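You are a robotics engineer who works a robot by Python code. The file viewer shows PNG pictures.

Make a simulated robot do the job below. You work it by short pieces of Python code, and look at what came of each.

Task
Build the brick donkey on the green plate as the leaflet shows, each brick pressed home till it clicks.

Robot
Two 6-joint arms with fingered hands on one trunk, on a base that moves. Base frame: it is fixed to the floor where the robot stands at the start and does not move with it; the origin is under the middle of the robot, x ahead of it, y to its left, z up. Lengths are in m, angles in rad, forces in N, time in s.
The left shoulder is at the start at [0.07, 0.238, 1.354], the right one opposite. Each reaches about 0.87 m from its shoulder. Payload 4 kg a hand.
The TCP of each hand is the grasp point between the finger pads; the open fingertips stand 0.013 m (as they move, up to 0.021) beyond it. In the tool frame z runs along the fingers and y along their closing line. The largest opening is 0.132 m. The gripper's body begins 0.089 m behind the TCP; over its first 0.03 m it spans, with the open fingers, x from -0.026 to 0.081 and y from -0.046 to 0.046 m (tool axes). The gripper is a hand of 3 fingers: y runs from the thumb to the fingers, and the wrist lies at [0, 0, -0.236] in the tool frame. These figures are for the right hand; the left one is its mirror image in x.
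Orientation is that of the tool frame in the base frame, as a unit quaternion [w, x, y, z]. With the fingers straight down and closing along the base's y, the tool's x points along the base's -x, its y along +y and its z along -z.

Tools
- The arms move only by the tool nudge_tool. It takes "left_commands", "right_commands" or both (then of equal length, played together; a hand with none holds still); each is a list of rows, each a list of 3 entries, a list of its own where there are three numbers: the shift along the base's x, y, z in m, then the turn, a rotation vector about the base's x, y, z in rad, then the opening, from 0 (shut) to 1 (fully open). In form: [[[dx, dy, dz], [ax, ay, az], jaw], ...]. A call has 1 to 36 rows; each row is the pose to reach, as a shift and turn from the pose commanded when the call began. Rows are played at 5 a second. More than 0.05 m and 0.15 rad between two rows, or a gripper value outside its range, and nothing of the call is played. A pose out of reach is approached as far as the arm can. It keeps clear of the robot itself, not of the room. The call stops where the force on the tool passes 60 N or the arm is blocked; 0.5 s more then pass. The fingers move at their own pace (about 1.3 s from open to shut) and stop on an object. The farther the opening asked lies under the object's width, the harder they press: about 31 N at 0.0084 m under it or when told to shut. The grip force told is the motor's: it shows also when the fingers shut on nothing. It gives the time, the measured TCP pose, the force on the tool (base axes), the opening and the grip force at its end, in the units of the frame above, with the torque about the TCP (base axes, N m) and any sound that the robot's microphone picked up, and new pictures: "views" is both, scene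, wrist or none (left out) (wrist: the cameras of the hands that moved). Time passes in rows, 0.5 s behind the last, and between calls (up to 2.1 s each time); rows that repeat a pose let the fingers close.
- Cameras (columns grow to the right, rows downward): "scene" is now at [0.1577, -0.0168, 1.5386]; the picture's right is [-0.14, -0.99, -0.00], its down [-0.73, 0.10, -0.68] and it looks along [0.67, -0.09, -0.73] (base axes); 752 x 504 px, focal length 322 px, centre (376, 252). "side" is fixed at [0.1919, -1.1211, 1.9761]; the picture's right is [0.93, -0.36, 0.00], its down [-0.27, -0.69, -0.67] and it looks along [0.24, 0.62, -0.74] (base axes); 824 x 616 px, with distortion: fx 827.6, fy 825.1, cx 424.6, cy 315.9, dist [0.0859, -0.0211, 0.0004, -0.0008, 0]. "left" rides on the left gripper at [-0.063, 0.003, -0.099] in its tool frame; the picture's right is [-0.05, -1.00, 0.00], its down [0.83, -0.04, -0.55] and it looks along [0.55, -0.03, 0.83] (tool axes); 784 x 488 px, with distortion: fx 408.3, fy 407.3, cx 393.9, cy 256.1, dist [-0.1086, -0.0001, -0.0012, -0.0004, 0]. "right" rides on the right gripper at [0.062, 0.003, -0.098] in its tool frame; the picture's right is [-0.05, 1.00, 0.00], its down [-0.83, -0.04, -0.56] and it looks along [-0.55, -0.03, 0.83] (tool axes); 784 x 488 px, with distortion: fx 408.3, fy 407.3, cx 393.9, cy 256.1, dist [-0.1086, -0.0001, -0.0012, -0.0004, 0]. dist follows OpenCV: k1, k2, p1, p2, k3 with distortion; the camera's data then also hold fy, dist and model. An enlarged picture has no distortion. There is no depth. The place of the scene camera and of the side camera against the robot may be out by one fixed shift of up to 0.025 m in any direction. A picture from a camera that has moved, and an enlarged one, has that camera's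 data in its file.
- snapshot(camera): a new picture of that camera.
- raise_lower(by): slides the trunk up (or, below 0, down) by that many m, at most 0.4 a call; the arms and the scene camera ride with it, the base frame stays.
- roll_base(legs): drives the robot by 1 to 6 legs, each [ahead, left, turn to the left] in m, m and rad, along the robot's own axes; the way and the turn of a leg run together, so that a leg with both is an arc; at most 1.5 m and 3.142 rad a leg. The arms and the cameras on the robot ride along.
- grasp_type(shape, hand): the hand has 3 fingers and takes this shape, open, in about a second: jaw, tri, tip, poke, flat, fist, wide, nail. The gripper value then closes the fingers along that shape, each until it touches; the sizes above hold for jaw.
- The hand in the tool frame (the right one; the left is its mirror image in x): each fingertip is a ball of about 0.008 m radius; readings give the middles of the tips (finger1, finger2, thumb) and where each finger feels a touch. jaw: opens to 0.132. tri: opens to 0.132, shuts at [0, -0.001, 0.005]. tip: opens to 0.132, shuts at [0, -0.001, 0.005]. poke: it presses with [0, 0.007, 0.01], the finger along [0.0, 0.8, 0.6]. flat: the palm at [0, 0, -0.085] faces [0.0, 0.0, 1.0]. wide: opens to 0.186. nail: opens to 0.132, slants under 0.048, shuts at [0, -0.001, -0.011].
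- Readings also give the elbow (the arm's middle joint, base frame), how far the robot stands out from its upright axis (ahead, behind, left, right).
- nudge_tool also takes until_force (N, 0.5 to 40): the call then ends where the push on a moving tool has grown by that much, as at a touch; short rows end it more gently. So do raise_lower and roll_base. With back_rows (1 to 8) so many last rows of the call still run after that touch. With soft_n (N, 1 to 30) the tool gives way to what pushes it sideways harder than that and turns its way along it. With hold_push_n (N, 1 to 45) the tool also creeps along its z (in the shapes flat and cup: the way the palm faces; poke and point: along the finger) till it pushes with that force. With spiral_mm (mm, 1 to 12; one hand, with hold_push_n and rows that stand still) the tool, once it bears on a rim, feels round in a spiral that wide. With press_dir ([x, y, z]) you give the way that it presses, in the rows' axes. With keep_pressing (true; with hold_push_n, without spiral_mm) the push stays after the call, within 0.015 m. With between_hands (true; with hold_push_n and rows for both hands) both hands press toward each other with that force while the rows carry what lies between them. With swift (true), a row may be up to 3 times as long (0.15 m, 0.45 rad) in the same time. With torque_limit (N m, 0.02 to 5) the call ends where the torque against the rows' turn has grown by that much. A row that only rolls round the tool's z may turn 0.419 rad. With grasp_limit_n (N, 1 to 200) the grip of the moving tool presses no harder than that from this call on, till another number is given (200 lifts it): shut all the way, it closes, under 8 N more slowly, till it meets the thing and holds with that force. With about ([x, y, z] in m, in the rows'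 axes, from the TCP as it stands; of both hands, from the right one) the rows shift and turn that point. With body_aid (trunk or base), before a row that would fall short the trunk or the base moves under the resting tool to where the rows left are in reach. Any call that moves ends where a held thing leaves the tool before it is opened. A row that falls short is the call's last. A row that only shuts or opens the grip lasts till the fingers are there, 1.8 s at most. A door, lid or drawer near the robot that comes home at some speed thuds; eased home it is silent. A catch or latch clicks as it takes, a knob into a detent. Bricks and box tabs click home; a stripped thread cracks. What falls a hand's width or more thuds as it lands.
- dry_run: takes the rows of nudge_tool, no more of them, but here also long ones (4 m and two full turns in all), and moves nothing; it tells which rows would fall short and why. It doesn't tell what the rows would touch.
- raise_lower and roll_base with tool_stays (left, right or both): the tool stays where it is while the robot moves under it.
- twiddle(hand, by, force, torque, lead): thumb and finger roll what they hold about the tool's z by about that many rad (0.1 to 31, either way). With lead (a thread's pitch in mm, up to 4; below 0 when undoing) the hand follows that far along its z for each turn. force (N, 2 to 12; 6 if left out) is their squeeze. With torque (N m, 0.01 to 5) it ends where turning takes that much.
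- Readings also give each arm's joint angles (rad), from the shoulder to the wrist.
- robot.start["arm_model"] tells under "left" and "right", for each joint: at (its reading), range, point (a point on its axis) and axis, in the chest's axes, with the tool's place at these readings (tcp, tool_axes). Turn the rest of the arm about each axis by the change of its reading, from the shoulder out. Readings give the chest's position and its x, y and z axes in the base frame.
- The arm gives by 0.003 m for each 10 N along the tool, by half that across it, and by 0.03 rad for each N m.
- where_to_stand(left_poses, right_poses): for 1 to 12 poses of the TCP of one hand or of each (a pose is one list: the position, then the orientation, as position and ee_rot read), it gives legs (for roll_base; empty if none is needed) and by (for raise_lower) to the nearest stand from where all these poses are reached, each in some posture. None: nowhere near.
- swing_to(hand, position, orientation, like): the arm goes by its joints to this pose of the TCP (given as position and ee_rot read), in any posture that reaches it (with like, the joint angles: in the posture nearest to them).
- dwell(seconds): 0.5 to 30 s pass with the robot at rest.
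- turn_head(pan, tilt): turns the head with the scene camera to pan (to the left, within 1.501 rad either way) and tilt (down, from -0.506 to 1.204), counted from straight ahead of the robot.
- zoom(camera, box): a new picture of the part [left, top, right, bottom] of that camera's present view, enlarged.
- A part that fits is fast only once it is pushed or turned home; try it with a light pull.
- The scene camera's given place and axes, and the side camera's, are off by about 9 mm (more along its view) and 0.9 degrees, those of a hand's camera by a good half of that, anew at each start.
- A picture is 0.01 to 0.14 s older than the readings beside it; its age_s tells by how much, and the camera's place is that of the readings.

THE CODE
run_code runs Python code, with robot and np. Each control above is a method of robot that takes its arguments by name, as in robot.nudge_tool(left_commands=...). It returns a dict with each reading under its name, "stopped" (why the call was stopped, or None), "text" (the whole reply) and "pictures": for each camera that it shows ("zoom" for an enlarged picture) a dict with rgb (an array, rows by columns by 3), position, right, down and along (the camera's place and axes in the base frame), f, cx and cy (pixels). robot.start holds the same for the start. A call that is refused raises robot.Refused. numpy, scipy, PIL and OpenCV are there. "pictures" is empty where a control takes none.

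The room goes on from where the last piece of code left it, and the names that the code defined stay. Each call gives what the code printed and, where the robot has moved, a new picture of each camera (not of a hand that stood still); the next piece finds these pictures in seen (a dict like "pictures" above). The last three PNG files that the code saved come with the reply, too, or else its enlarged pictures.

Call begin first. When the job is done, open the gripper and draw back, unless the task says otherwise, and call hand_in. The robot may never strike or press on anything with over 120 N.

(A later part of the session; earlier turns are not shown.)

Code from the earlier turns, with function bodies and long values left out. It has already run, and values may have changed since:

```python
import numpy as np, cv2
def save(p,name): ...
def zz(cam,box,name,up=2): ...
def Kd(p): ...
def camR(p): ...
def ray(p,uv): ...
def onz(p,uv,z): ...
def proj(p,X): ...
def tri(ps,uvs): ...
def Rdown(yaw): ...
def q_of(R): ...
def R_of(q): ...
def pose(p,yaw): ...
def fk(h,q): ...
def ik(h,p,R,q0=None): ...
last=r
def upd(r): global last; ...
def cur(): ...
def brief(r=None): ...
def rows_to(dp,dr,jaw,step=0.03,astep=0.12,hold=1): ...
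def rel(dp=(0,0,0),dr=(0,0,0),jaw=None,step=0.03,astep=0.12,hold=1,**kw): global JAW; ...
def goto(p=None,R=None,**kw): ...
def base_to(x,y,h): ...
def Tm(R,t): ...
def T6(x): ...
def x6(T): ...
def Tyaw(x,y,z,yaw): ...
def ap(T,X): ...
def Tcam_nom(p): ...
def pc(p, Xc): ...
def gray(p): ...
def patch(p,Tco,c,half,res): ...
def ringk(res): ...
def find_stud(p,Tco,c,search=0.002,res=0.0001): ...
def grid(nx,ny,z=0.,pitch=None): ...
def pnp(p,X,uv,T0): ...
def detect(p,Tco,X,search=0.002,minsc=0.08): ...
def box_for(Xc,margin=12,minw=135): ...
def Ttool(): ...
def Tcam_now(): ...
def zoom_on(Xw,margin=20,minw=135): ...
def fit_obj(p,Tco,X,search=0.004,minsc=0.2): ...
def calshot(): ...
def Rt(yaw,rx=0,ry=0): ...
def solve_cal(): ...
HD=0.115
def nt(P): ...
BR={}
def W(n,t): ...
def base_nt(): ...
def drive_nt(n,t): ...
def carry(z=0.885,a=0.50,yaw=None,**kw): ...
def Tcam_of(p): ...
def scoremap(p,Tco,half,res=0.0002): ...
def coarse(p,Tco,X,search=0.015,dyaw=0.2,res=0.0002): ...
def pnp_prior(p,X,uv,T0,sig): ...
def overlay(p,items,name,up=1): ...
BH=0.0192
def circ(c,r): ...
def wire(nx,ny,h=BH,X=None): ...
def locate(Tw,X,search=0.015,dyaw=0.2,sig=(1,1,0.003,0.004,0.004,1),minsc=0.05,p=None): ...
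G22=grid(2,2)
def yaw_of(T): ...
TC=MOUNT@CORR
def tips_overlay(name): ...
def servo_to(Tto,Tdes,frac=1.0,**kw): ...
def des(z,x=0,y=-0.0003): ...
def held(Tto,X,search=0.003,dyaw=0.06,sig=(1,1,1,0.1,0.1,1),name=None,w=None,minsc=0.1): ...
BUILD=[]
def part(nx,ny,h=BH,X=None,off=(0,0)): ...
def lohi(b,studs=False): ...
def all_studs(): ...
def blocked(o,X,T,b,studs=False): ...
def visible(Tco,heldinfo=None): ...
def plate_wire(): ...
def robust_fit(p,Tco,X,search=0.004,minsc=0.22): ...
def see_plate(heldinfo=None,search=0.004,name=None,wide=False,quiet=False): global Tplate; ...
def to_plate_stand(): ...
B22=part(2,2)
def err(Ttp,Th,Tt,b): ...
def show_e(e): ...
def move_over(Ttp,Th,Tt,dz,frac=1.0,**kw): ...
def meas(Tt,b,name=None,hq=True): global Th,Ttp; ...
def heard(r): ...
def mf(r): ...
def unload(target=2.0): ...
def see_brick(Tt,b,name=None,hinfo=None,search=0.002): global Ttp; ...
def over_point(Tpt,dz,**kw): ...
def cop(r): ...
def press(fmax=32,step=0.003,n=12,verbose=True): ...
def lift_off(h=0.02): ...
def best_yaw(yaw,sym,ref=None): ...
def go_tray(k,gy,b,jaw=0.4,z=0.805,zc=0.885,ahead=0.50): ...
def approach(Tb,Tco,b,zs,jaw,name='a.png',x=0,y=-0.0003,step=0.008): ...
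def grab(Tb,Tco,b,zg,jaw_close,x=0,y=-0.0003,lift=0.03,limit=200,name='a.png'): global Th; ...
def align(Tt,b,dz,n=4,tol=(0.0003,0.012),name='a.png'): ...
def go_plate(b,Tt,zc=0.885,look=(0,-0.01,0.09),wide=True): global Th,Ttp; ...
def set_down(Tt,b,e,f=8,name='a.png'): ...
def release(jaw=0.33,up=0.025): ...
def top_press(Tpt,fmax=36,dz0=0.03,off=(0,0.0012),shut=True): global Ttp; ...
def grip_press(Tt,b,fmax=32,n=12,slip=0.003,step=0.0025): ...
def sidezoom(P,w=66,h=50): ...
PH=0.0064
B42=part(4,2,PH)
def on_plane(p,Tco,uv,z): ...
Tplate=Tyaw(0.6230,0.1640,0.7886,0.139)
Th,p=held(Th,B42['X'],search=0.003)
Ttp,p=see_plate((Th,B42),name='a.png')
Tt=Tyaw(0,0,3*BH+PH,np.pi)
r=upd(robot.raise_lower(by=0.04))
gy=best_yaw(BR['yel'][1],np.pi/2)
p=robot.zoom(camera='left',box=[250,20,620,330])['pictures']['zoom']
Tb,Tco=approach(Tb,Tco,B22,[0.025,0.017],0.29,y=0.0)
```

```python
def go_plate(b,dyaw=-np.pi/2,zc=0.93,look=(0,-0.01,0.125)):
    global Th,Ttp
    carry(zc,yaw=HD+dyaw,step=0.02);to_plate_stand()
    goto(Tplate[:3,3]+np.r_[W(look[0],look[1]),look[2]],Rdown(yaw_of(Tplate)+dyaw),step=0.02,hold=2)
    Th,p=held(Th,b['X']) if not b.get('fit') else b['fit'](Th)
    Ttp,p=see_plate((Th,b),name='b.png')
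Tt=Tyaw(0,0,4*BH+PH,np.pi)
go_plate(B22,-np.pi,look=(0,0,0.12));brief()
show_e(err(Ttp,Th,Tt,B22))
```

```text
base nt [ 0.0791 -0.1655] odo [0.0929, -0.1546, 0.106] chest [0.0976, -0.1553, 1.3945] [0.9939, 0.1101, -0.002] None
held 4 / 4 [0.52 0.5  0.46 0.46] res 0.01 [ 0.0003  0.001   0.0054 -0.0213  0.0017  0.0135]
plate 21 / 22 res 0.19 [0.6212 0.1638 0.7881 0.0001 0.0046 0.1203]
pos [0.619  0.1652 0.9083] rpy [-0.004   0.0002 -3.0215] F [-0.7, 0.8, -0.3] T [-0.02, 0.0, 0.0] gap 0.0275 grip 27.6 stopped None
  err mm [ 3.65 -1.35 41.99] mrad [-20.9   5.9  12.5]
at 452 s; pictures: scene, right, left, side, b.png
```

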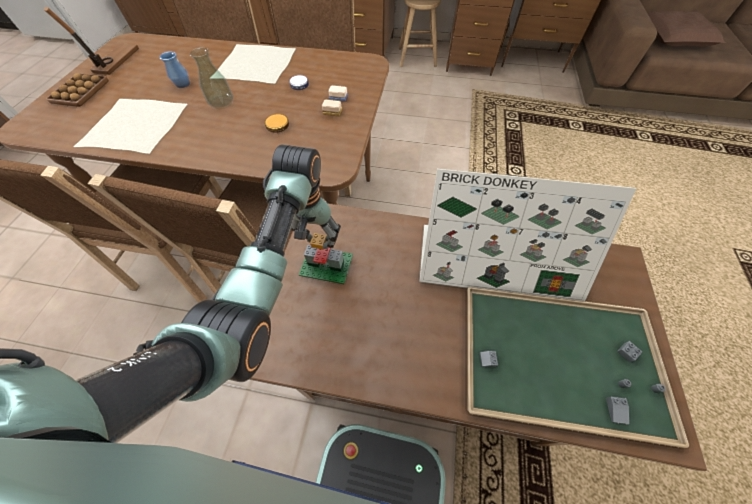

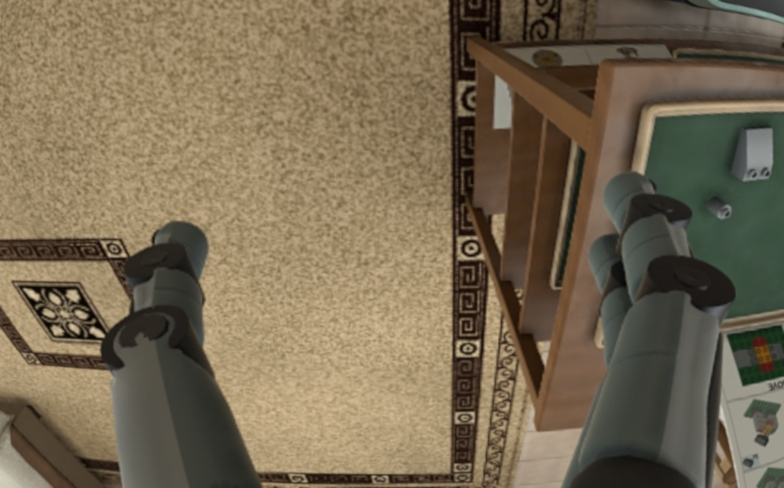

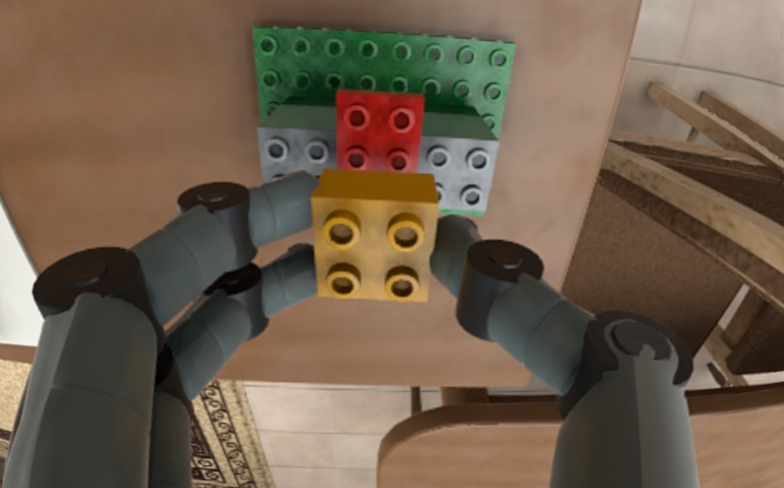

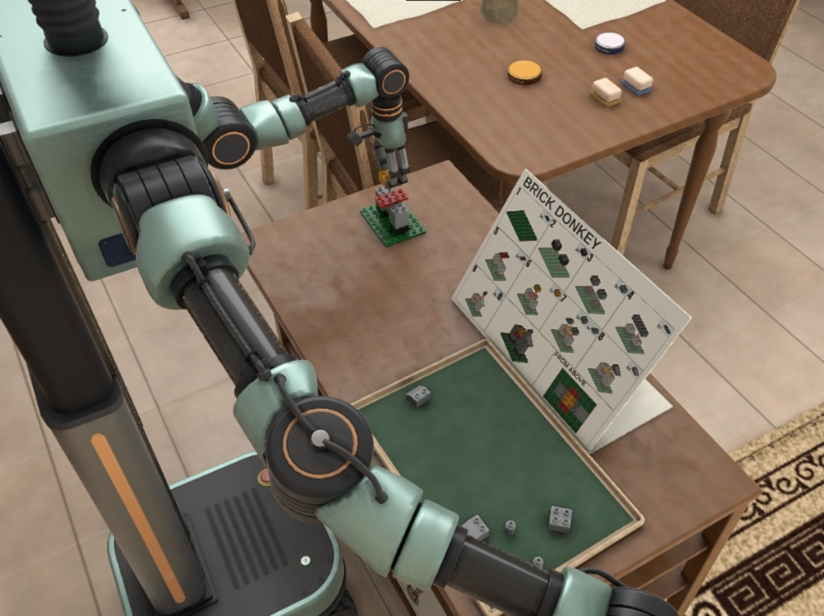

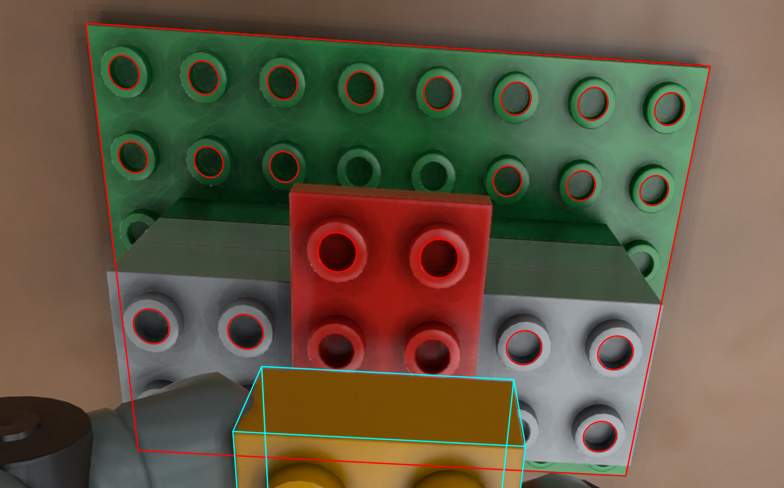

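```python
def place(Tt,b,fmax=25,hover=0.007,tol=(0.0005,0.012),n=3):
    move_over(Ttp,Th,Tt,0.016,step=0.01,hold=2)
    e=align(Tt,b,hover,n=n,tol=tol)
    if np.abs(e[:2]).max()>0.0011: return None
    e=set_down(Tt,b,e,f=4)
    if np.abs(e[:2]).max()<0.0006 and e[2]<0.004: return grip_press(Tt,b,fmax=fmax)
print(place(Tt,B22))
```

```text
held 4 / 4 [0.52 0.5  0.46 0.45] res 0.01 [ 0.0003  0.001   0.0054 -0.0211  0.002   0.0134]
  err mm [ 0.4  -1.21 16.68] mrad [0.8 3.9 4.2]
held 4 / 4 [0.52 0.51 0.45 0.44] res 0.02 [ 0.0003  0.0003  0.0054 -0.003   0.001   0.0121]
  err mm [-0.09  0.01  7.77] mrad [18.9 -6.8 -5.7]
held 4 / 4 [0.52 0.51 0.45 0.45] res 0.02 [ 0.0002  0.0002  0.0053 -0.0006  0.0001  0.013 ]
  err mm [-0.07 -0.01  6.84] mrad [ 9.6 -1.   4.2]
  F [0.15 0.1  0.42] [ 8.  -1.3]
held 4 / 4 [0.52 0.5  0.46 0.45] res 0.02 [0.0003 0.0002 0.0053 0.0005 0.0043 0.0122]
  err mm [-0.26  0.05  3.8 ] mrad [10.8  3.4 -0.6]
  F [0.44 0.91 3.74] [-6.9 -3.2] False
held 4 / 4 [0.52 0.51 0.46 0.45] res 0.01 [ 0.0002  0.0001  0.0055 -0.0006  0.001   0.0123]
  err mm [-0.29  0.03  3.45] mrad [ 9.4  0.8 -1.1]
  F [-1.68 -0.74  5.72] [-1.4  3.4] False
held 4 / 4 [0.52 0.51 0.46 0.45] res 0.01 [ 0.0002  0.0001  0.0058  0.0001 -0.013   0.0131]
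  err mm [-0.24  0.01  3.37] mrad [ 10.8 -13.9  -0.8]
  F [-1.33 -0.63  9.03] [-1.4 -2.4] gap 0.0271 
held 4 / 4 [0.53 0.52 0.46 0.45] res 0.01 [ 0.0002 -0.      0.0061  0.0047 -0.0145  0.0123]
  err mm [-0.23  0.02  3.09] mrad [ 15.  -13.8  -1.4]
  F [-1.54 -0.33 10.12] [ 0.  -2.5] gap 0.0274 
held 4 / 4 [0.53 0.52 0.46 0.45] res 0.01 [ 0.0001 -0.0001  0.0062  0.0065 -0.0244  0.0124]
  err mm [-0.23  0.01  1.67] mrad [ 16.6 -24.8  -1.3]
  F [-3.42 -0.56 13.33] [1.8 7.3] gap 0.0275 CLICK
held 4 / 4 [0.52 0.51 0.46 0.45] res 0.01 [ 0.0004  0.      0.0064 -0.002  -0.0009  0.0129]
  err mm [-0.32  0.02  0.3 ] mrad [ 5.8  1.1 -0.2]
(True, array([-0.0003,  0.    ,  0.0003,  0.0058,  0.0011, -0.0002]))
at 462 s; pictures: scene, left, side, a.png
```

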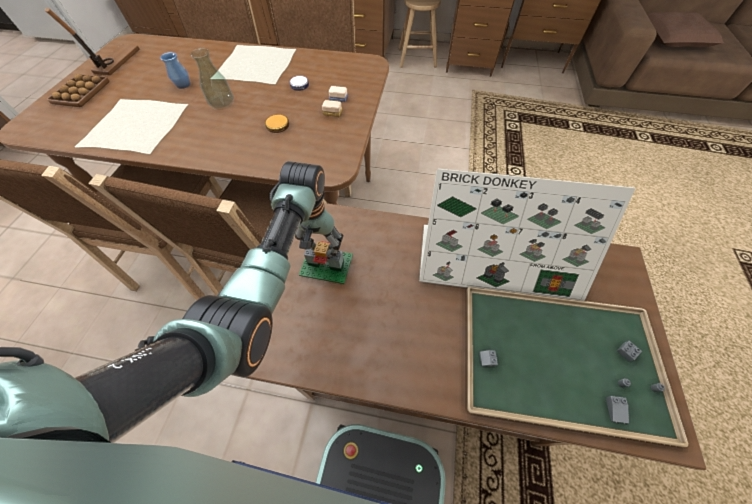

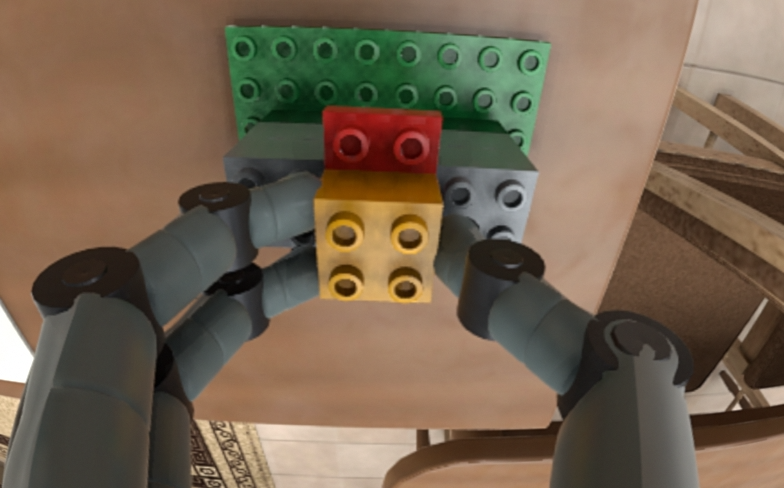

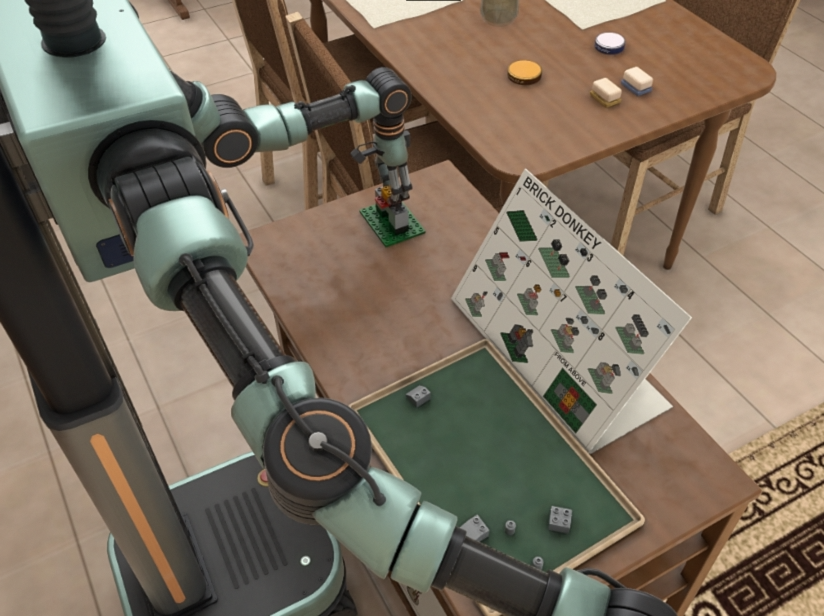

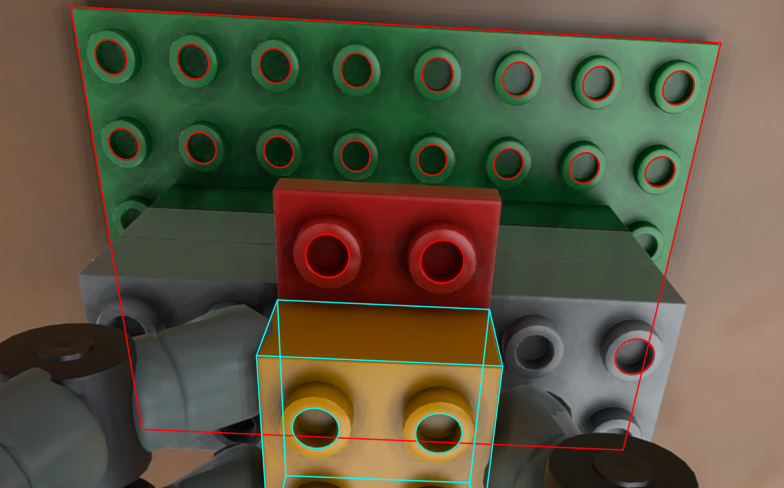

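```python
release();e=see_brick(Tt,B22,'b.png')
BUILD.append(dict(B22,T=Tt,name='yellow'))
rel([0,0,0.03])
gy=best_yaw(BR['g3'][1],np.pi/2);print(np.degrees(gy))
Tb,Tco,p=go_tray('g3',gy,B22,zc=0.93)
Tb,Tco=approach(Tb,Tco,B22,[0.022,0.008],0.33,x=0.0024)
print(grab(Tb,Tco,B22,-0.0048,0.15,x=0.0024))
```

```text
unloaded [-0.22  0.33  0.2 ]
   left_wrist_force: [-0.4, 0.2, 0.2] | left_mean force: [-0.26, -0.02, 0.06] | left_finger_gap: 0.0435 | left_grip_force: 0.1
plate 22 / 23 res 0.22 [0.6189 0.163  0.7892 0.0016 0.0012 0.1239]
held 4 / 4 [0.47 0.46 0.45 0.44] res 0.02 [ 0.001   0.0001 -0.0201 -0.0028  0.0042  0.0108]
  err mm [-0.2  -0.    0.21] mrad [ 7.8  1.4 -0.6]
-124.18505321481508
base nt [ 0.0509 -0.945 ] odo [0.1515, -0.9295, 0.114] chest [0.159, -0.9329, 1.3979] [0.9935, 0.1142, -0.0018] None
loc 4 / 4 sc [0.53 0.53 0.53 0.55] res 0.05 [ 0.6242 -0.6024  0.8067 -0.003  -0.0005 -2.1533]
loc 4 / 4 sc [0.55 0.53 0.5  0.5 ] res 0.02 [ 0.6256 -0.6031  0.8064 -0.0017 -0.0006 -2.1508]
   in tool [-0.0018  0.0003 -0.0221  0.0023  0.0009 -0.0023] [ 0.46 -0.09 -0.02]
loc 4 / 4 sc [0.62 0.63 0.52 0.52] res 0.05 [ 0.6258 -0.6017  0.8067  0.0024  0.0025 -2.1524]
   in tool [-0.0034  0.0003 -0.0073 -0.0072  0.0041 -0.0028] [ 0.01  0.29 -0.2 ]
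loc 4 / 4 sc [0.65 0.64 0.52 0.51] res 0.02 [ 0.6259 -0.6025  0.8069  0.0026  0.002  -2.1519]
   in tool [-0.0009 -0.0011  0.0043  0.      0.0013  0.0039] [-0.21  0.16 -0.05]
   left_wrist_force: [0.1, 0.0, 0.4] | left_mean force: [0.23, -0.04, -0.02] | left_finger_gap: 0.0286 | left_grip_force: 30.8 | left_touch: [[-0.011, 0.0171, 0.0061], [0.0107, 0.017, 0.0058], [-0.0002, -0.0149, 0.0029]]
   left_wrist_force: [-0.2, -0.4, -0.5] | left_finger_gap: 0.0286 | left_grip_force: 31.3 | left_touch: [[-0.0124, 0.0175, 0.005], [0.011, 0.0164, 0.0052], [-0.001, -0.0142, 0.0041]]
held 4 / 4 [0.66 0.66 0.52 0.51] res 0.02 [-0.001   0.0013  0.0057 -0.0265 -0.0006  0.0087]
True
at 486 s; pictures: scene, right, left, side, b.png, a.png
```

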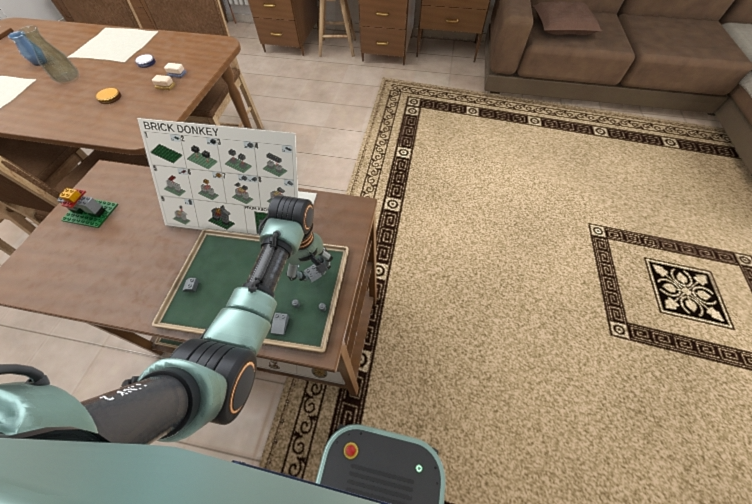

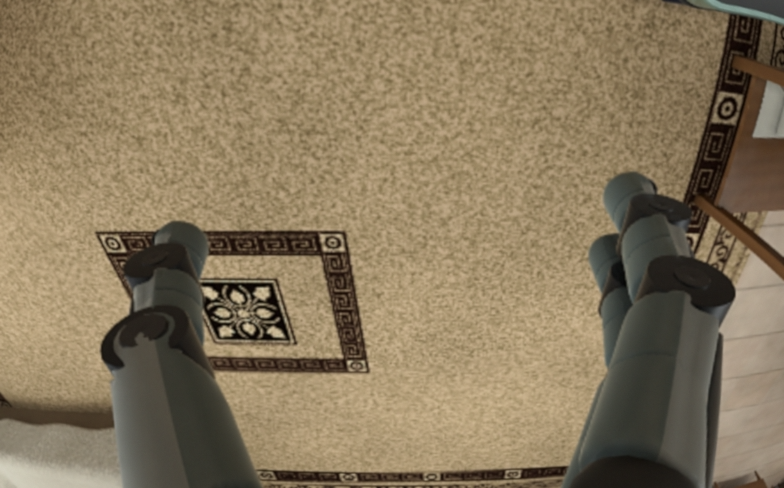

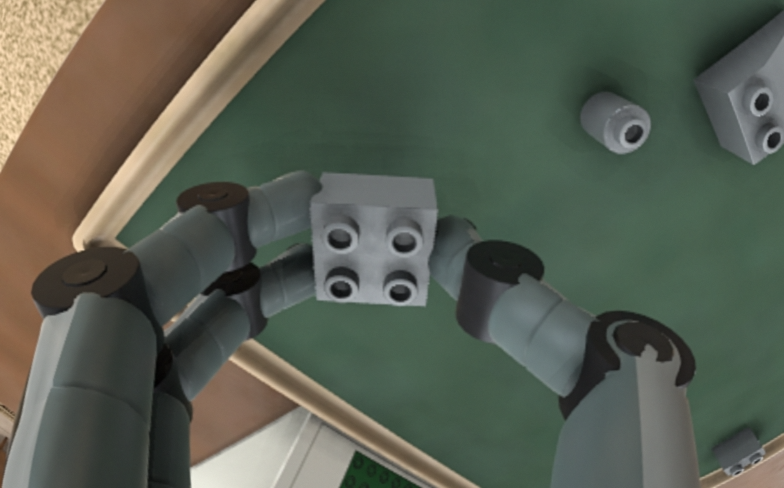

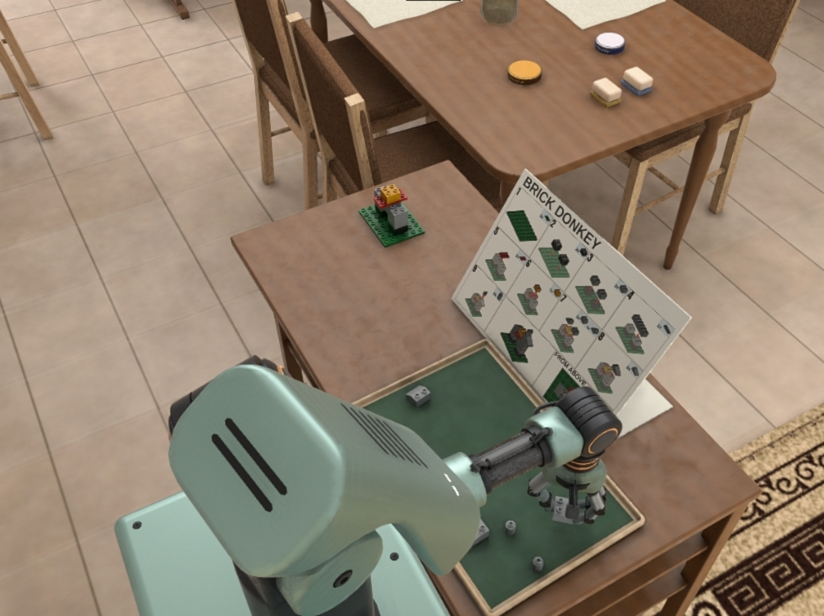

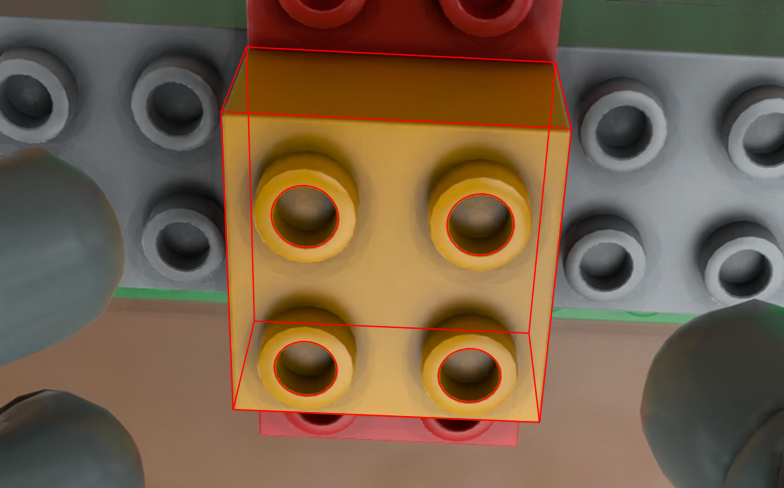

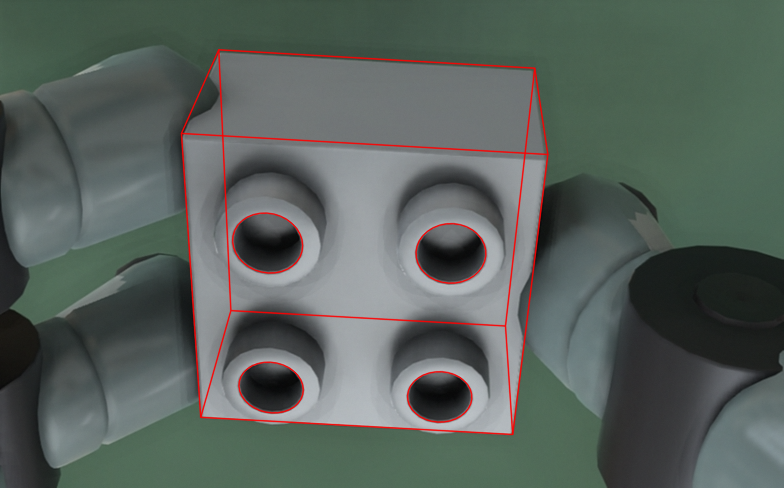

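```python
goto([0.57,-0.55,0.85],Rdown(np.radians(-33)),step=0.015,hold=2);brief()
Th,p=held(Th,G22)
pa=sidezoom(cur()[0]+[0,0,0.0],64,48);save(pa,'a.png')
goto([0.57,-0.55,0.85],Rdown(np.radians(-123)),step=0.015,hold=0)
goto([0.57,-0.55,0.85],Rdown(np.radians(-213)),step=0.015,hold=2);brief()
Th,p=held(Th,G22);print(last['left_fingertips'],last['left_touch'])
pb=sidezoom(cur()[0]+[0,0,0.0],64,48);save(pb,'b.png')
```

```text
pos [ 0.5696 -0.5508  0.8509] rpy [ 0.0002  0.0063 -0.5783] F [0.0, -0.2, -0.6] T [0.01, 0.03, 0.01] gap 0.0286 grip 30.9 stopped None
held 4 / 4 [0.48 0.46 0.44 0.38] res 0.02 [-0.0009  0.0013  0.0058 -0.0259 -0.0005  0.0061]
pos [ 0.5687 -0.5501  0.8512] rpy [ 0.0011 -0.0038  2.5633] F [-0.4, 0.2, 0.5] T [0.01, -0.01, -0.02] gap 0.0286 grip 31.7 stopped None
held 4 / 4 [0.59 0.57 0.57 0.55] res 0.04 [-0.001   0.0002  0.0058 -0.003  -0.0019  0.0074]
[[-0.0122, 0.0211, 0.0036], [0.0121, 0.0213, 0.0033], [-0.0008, -0.0214, 0.0027]] [[-0.0121, 0.016, 0.0033], [0.0112, 0.0156, 0.0039], [-0.0003, -0.016, 0.003]]
at 496 s; pictures: scene, left, side, a.png, b.png
```

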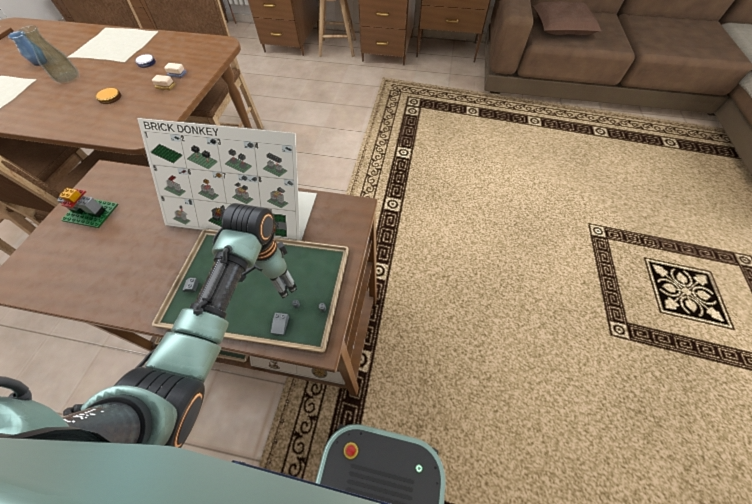

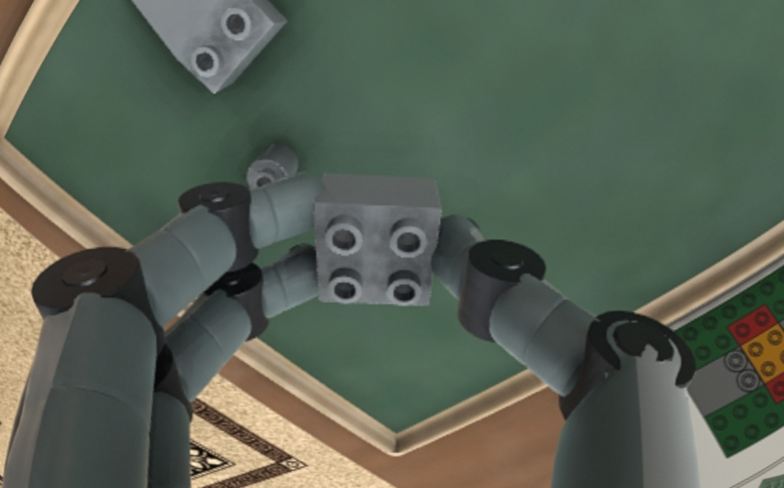

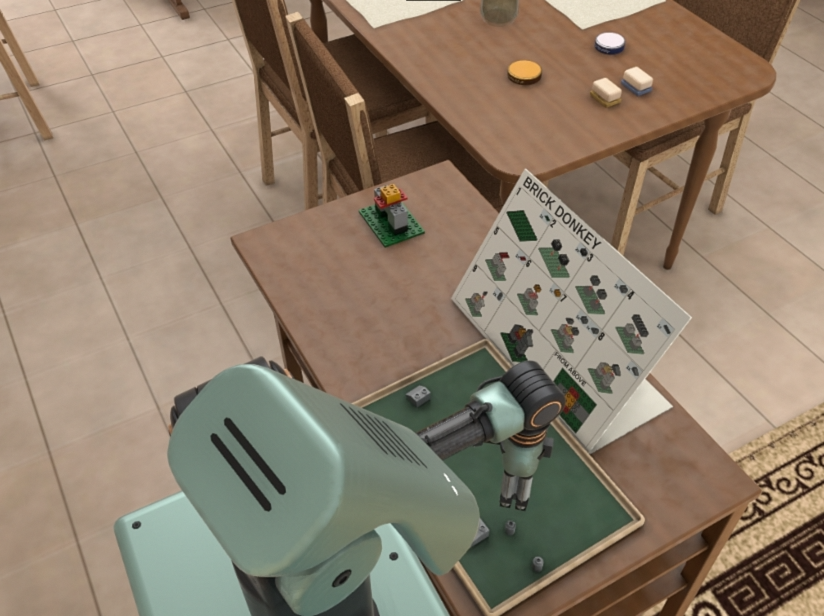

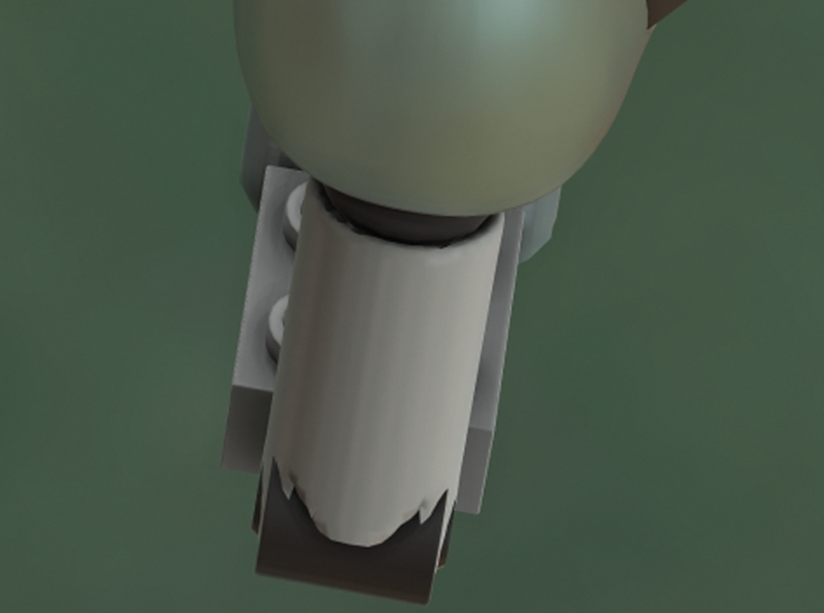

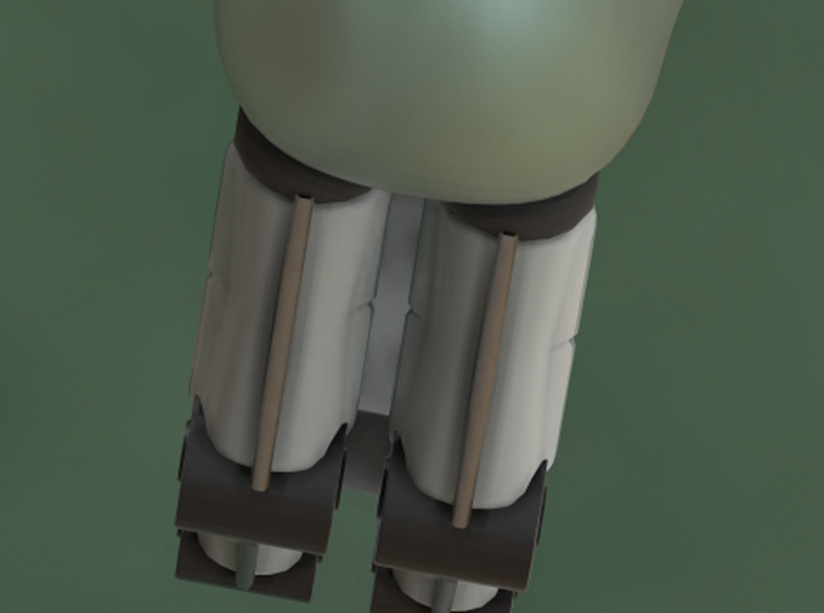

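```python
goto([0.585,-0.53,0.85],Rdown(np.radians(-150)),step=0.015,hold=0)
goto([0.60,-0.52,0.83],Rdown(np.radians(-100)),step=0.015,hold=2)
goto([0.60,-0.52,0.806],step=0.005,hold=2)
r=rel([0,0,-0.010],step=0.001,hold=1,until_force=2.5);brief()
r=rel(jaw=0.32,hold=4);rel([0,0,0.001],hold=2)
Tb,Tco,p=locate(Ttool()@Th,G22,0.004,0.06)
def fine(Tb,Tco,b,zg,x,y=-0.0003,n=5,tol=0.0004):
    for i in range(n+1):
        d=(TC@Tco)[:3,3]-[x,y,zg];print('   off',(d*1000).round(2),mf(last))
        if (abs(d[0])<tol and abs(d[1])<0.0012 and abs(d[2])<0.0008) or i==n: break
        R=cur()[1];rel(R@d*0.7,step=0.002,hold=2)
        Tb,Tco,p=locate(Tb,b['X'],0.003,0.04)
    return Tb,Tco
def close_lift(Tco,b,jaw_close=0.15,limit=200,lift=0.03,name='a.png'):
    global Th
    r=rel(jaw=jaw_close,hold=5,grasp_limit_n=limit);heard(r)
    r=rel([0,0,lift],step=0.006);heard(r);print(r['left_fingertips'])
    Th,p=held(TC@Tco,b['X'],search=0.004,name=name,w=b.get('w') or wire(b['nx'],b['ny'],b['h'],b['X']))
Tb,Tco=fine(Tb,Tco,B22,-0.0045,0.0031)
close_lift(Tco,B22,limit=22)
```

```text
STOPPED stopped in row 6 (left hand): the force on the tool changed by as much as was asked; the commanded pose now lies on the row's line, as far along as the tool got
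pos [ 0.5993 -0.521   0.8005] rpy [ 0.0013  0.0015 -1.7493] F [-0.1, 0.3, 0.5] T [0.02, 0.03, 0.02] gap 0.0286 grip 30.8 stopped stopped in row 6 (left hand): the force on the tool changed by as much as was asked; the commanded pose now lies on the row's line, as far along as the tool got
loc 4 / 4 sc [0.62 0.62 0.49 0.49] res 0.05 [ 0.5999 -0.5197  0.8074  0.003   0.0054 -1.7408]
   off [-2.    1.01 -0.23] [ 0.23  0.1  -0.15]
loc 4 / 4 sc [0.63 0.64 0.5  0.5 ] res 0.02 [ 0.5993 -0.5208  0.8057  0.003   0.0052 -1.7398]
   off [-0.96  0.5  -0.3 ] [-0.27  0.31  0.  ]
loc 4 / 4 sc [0.64 0.64 0.5  0.5 ] res 0.01 [ 0.5997 -0.5204  0.8065  0.003   0.0051 -1.7391]
   off [-0.24 -0.4  -0.3 ] [-0.58 -0.23  0.14]
   left_wrist_force: [-0.2, -0.7, -0.6] | left_mean force: [0.1, 0.06, 0.15] | left_finger_gap: 0.0295 | left_grip_force: 22.1 | left_touch: [[-0.0109, 0.0163, 0.0055], [0.0115, 0.0165, 0.0054], [-0.0006, -0.0157, 0.0033]]
   left_wrist_force: [0.5, -0.2, -0.7] | left_finger_gap: 0.0295 | left_grip_force: 22.0 | left_touch: [[-0.01, 0.016, 0.0045], [0.0124, 0.0161, 0.0051], [0.0001, -0.016, 0.0029]]
[[-0.012, 0.0211, 0.0051], [0.012, 0.0212, 0.0044], [0.0004, -0.0222, 0.0026]]
held 4 / 4 [0.64 0.66 0.51 0.51] res 0.02 [-0.003   0.0003  0.0051 -0.0206  0.0045  0.0026]
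at 511 s; pictures: scene, left, side, a.png
```

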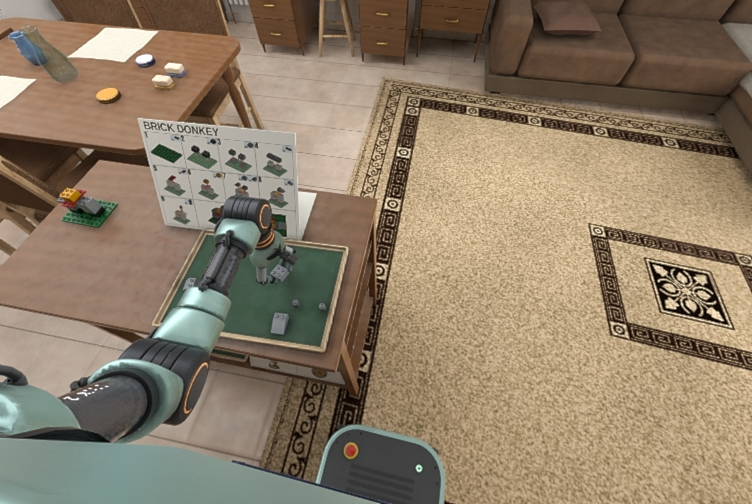

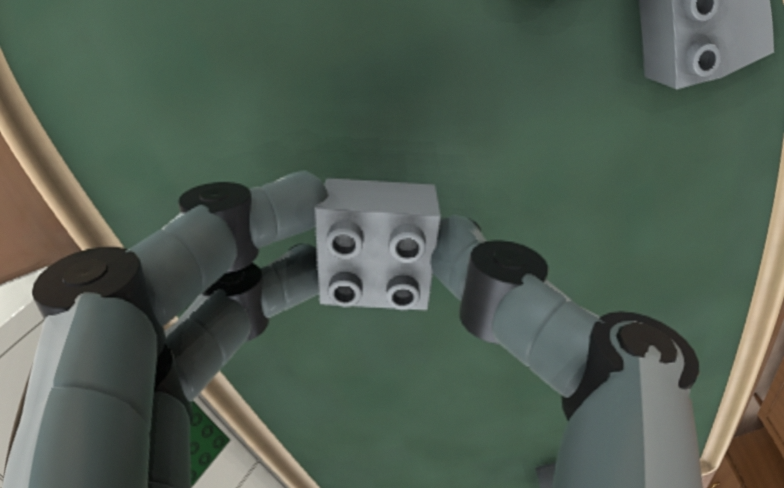

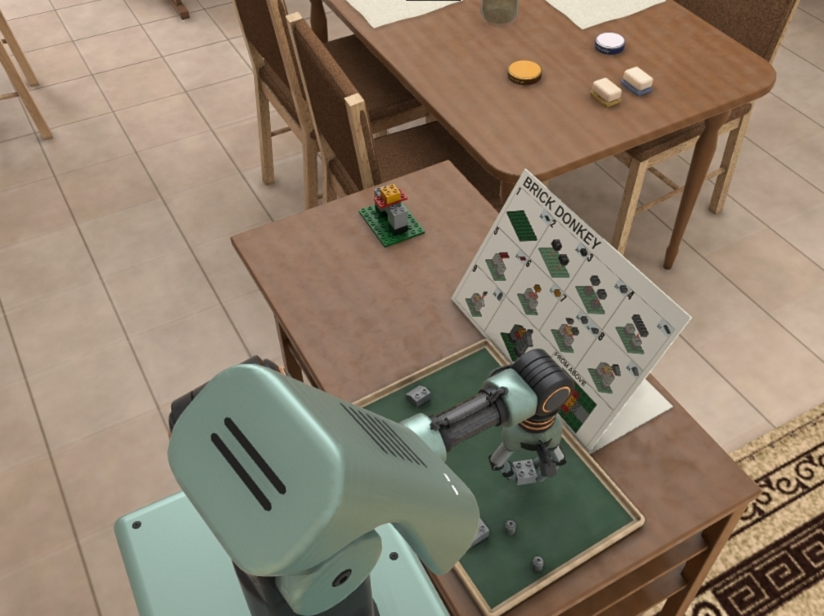

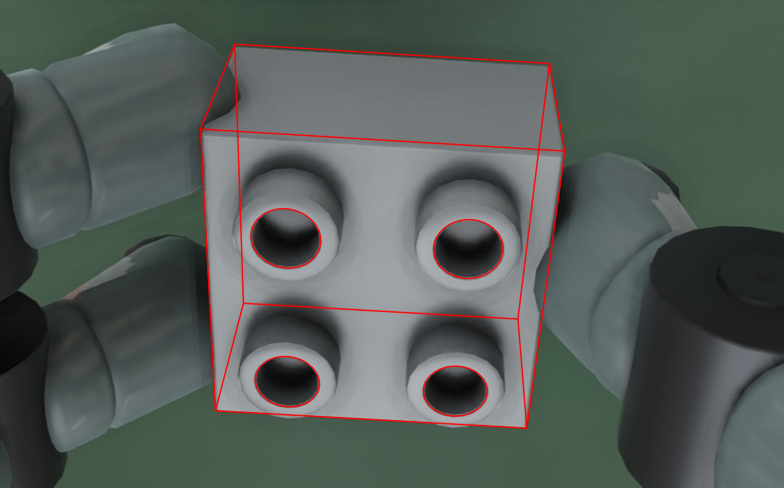

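```python
Tt=Tyaw(0,-0.032,4*BH,-np.pi/2)
go_plate(B22,-np.pi/2,look=(0,-0.036,0.125));brief()
show_e(err(Ttp,Th,Tt,B22))
To=Tt@Tyaw(0.0035,0,0,0)
move_over(Ttp,Th,To,0.034,step=0.01,hold=2);e=meas(Tt,B22)
if 0.0018<e[0]<0.006:
    move_over(Ttp,Th,To,0.008,step=0.003,hold=2,until_force=3);e=meas(Tt,B22,'a.png')
```

```text
base nt [ 0.07   -0.1588] odo [0.0898, -0.1501, 0.106] chest [0.0878, -0.1497, 1.3939] [0.994, 0.1091, -0.0018] None
held 4 / 4 [0.58 0.61 0.49 0.49] res 0.04 [-0.003   0.0003  0.005  -0.0185  0.0029  0.002 ]
plate 16 / 16 res 0.14 [ 0.6197  0.1631  0.7898 -0.0024  0.0026  0.1244]
pos [0.6233 0.1287 0.9157] rpy [ 0.0002  0.0028 -1.4407] F [0.2, -0.9, 0.8] T [0.01, -0.06, -0.01] gap 0.0295 grip 22.4 stopped None
  err mm [ 1.18 -2.08 54.73] mrad [-15.2   7.1   6.6]
held 4 / 4 [0.61 0.61 0.49 0.49] res 0.04 [-0.003   0.0003  0.005  -0.0189  0.0028  0.002 ]
  err mm [ 4.01 -0.3  34.84] mrad [ 0.3 -6.4 -2.7]
held 4 / 4 [0.67 0.7  0.48 0.49] res 0.04 [-0.003   0.0003  0.005  -0.0193  0.0048  0.0021]
  err mm [3.6  0.08 8.22] mrad [-0.5 13.1 -2.8]
at 524 s; pictures: scene, right, left, side, b.png, a.png
```

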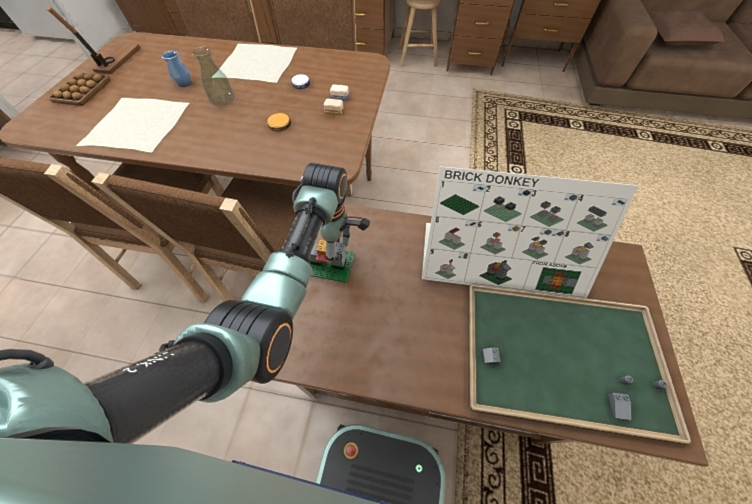

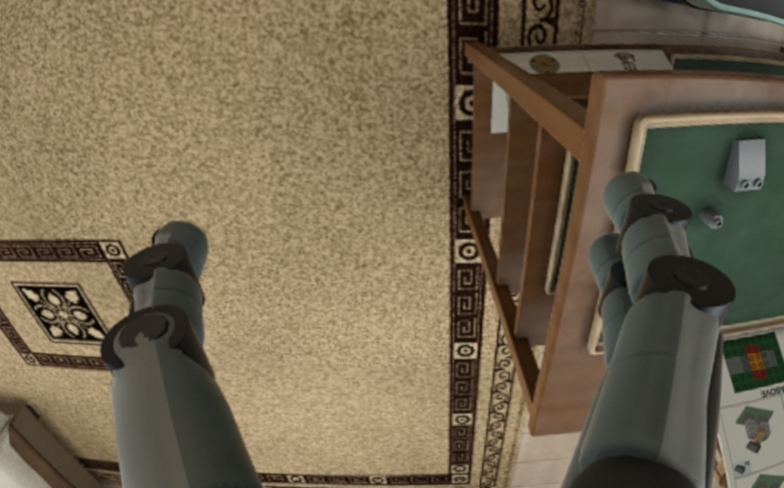

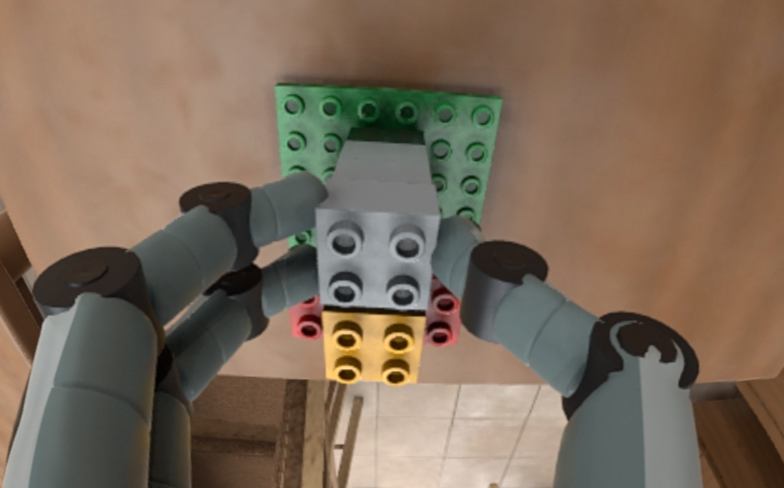

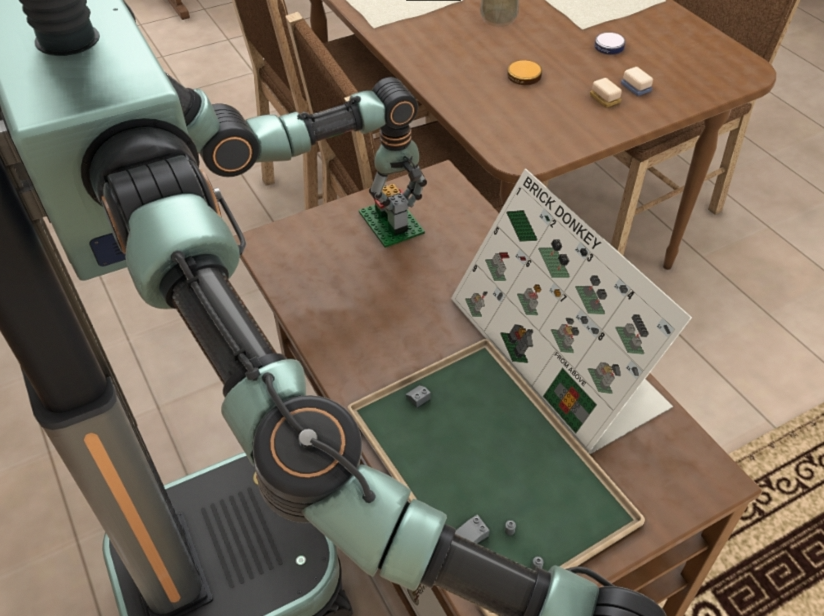

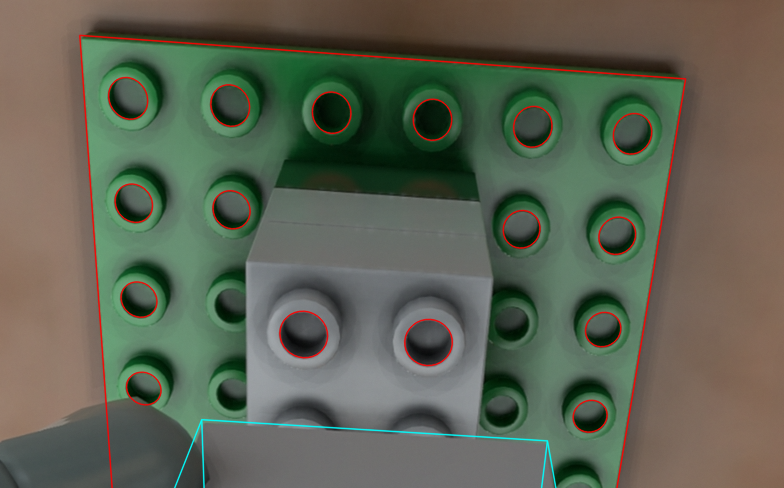

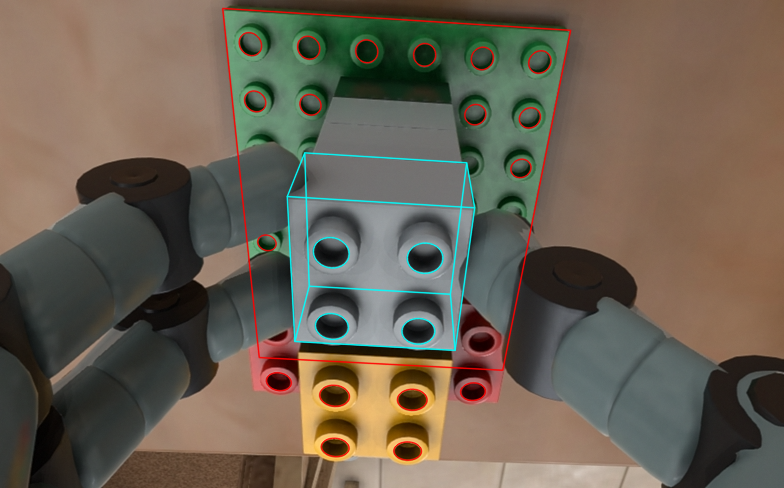

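```python
move_over(Ttp,Th,Tt@Tyaw(0.0005,0,0,0),0.0068,step=0.001,hold=2)
e=align(Tt,B22,0.0068,n=3,tol=(0.0005,0.012));print(x6(Tplate))
if np.abs(e[:2]).max()<0.0009:
    e=set_down(Tt,B22,e,f=4)
    if np.abs(e[:2]).max()<0.0006 and e[2]<0.004: print(grip_press(Tt,B22,fmax=22))
heard(last)
```

```text
held 4 / 4 [0.68 0.7  0.48 0.49] res 0.04 [-0.003   0.0003  0.005  -0.0192  0.0042  0.0021]
  err mm [-0.1   0.04  5.72] mrad [-1.1 -0.   2.9]
[ 0.6202  0.1644  0.7882 -0.0071  0.0027  0.1223]
  F [ 0.23 -0.49  1.1 ] [-2.7 -3.3]
held 4 / 4 [0.72 0.74 0.48 0.49] res 0.03 [-0.0029  0.0003  0.0051 -0.0205  0.0078  0.0021]
  err mm [-0.06 -0.11  3.47] mrad [-2.4  4.4  0.1]
  F [ 0.1  -0.2   2.99] [-7.1 -2.5] False
held 4 / 4 [0.72 0.74 0.48 0.48] res 0.03 [-0.0029  0.0003  0.0053 -0.0212  0.0116  0.0022]
  err mm [-0.13 -0.12  3.15] mrad [-1.4  7.4 -0.8]
  F [-0.41 -0.53  5.37] [-6.5  5. ] False
held 4 / 4 [0.72 0.74 0.48 0.49] res 0.03 [-0.0029  0.0003  0.0054 -0.0222  0.0137  0.0028]
  err mm [-0.15 -0.05  2.89] mrad [-1.2  8.8 -0.4]
  F [-2.06  0.28  9.69] [-2.4  5.8] gap 0.0297 
held 4 / 4 [0.71 0.74 0.47 0.48] res 0.01 [-0.0028  0.0002  0.0057 -0.0262  0.022   0.0022]
  err mm [-0.14 -0.06  2.6 ] mrad [-4.2 18.5 -0.6]
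  F [-1.34  0.44  9.09] [4.1 0.5] gap 0.0297 CLICK
held 4 / 4 [0.74 0.77 0.48 0.48] res 0.02 [-0.0028  0.0002  0.0057 -0.0216  0.0266  0.0021]
  err mm [-0.3  -0.07 -0.06] mrad [ 2.5 22.5 -0.6]
(True, array([-0.0003, -0.0001, -0.0001,  0.0025,  0.0225, -0.0006]))
   left_wrist_force: [-1.8, 0.8, 9.5] | left_mean force: [-1.34, 0.44, 9.09] | left_finger_gap: 0.0297 | left_grip_force: 21.9 | left_touch: [[-0.0123, 0.0156, 0.0043], [0.0123, 0.0165, 0.0041], [-0.0001, -0.0161, 0.0027]] | heard: click
at 530 s; pictures: scene, left, side, a.png
```

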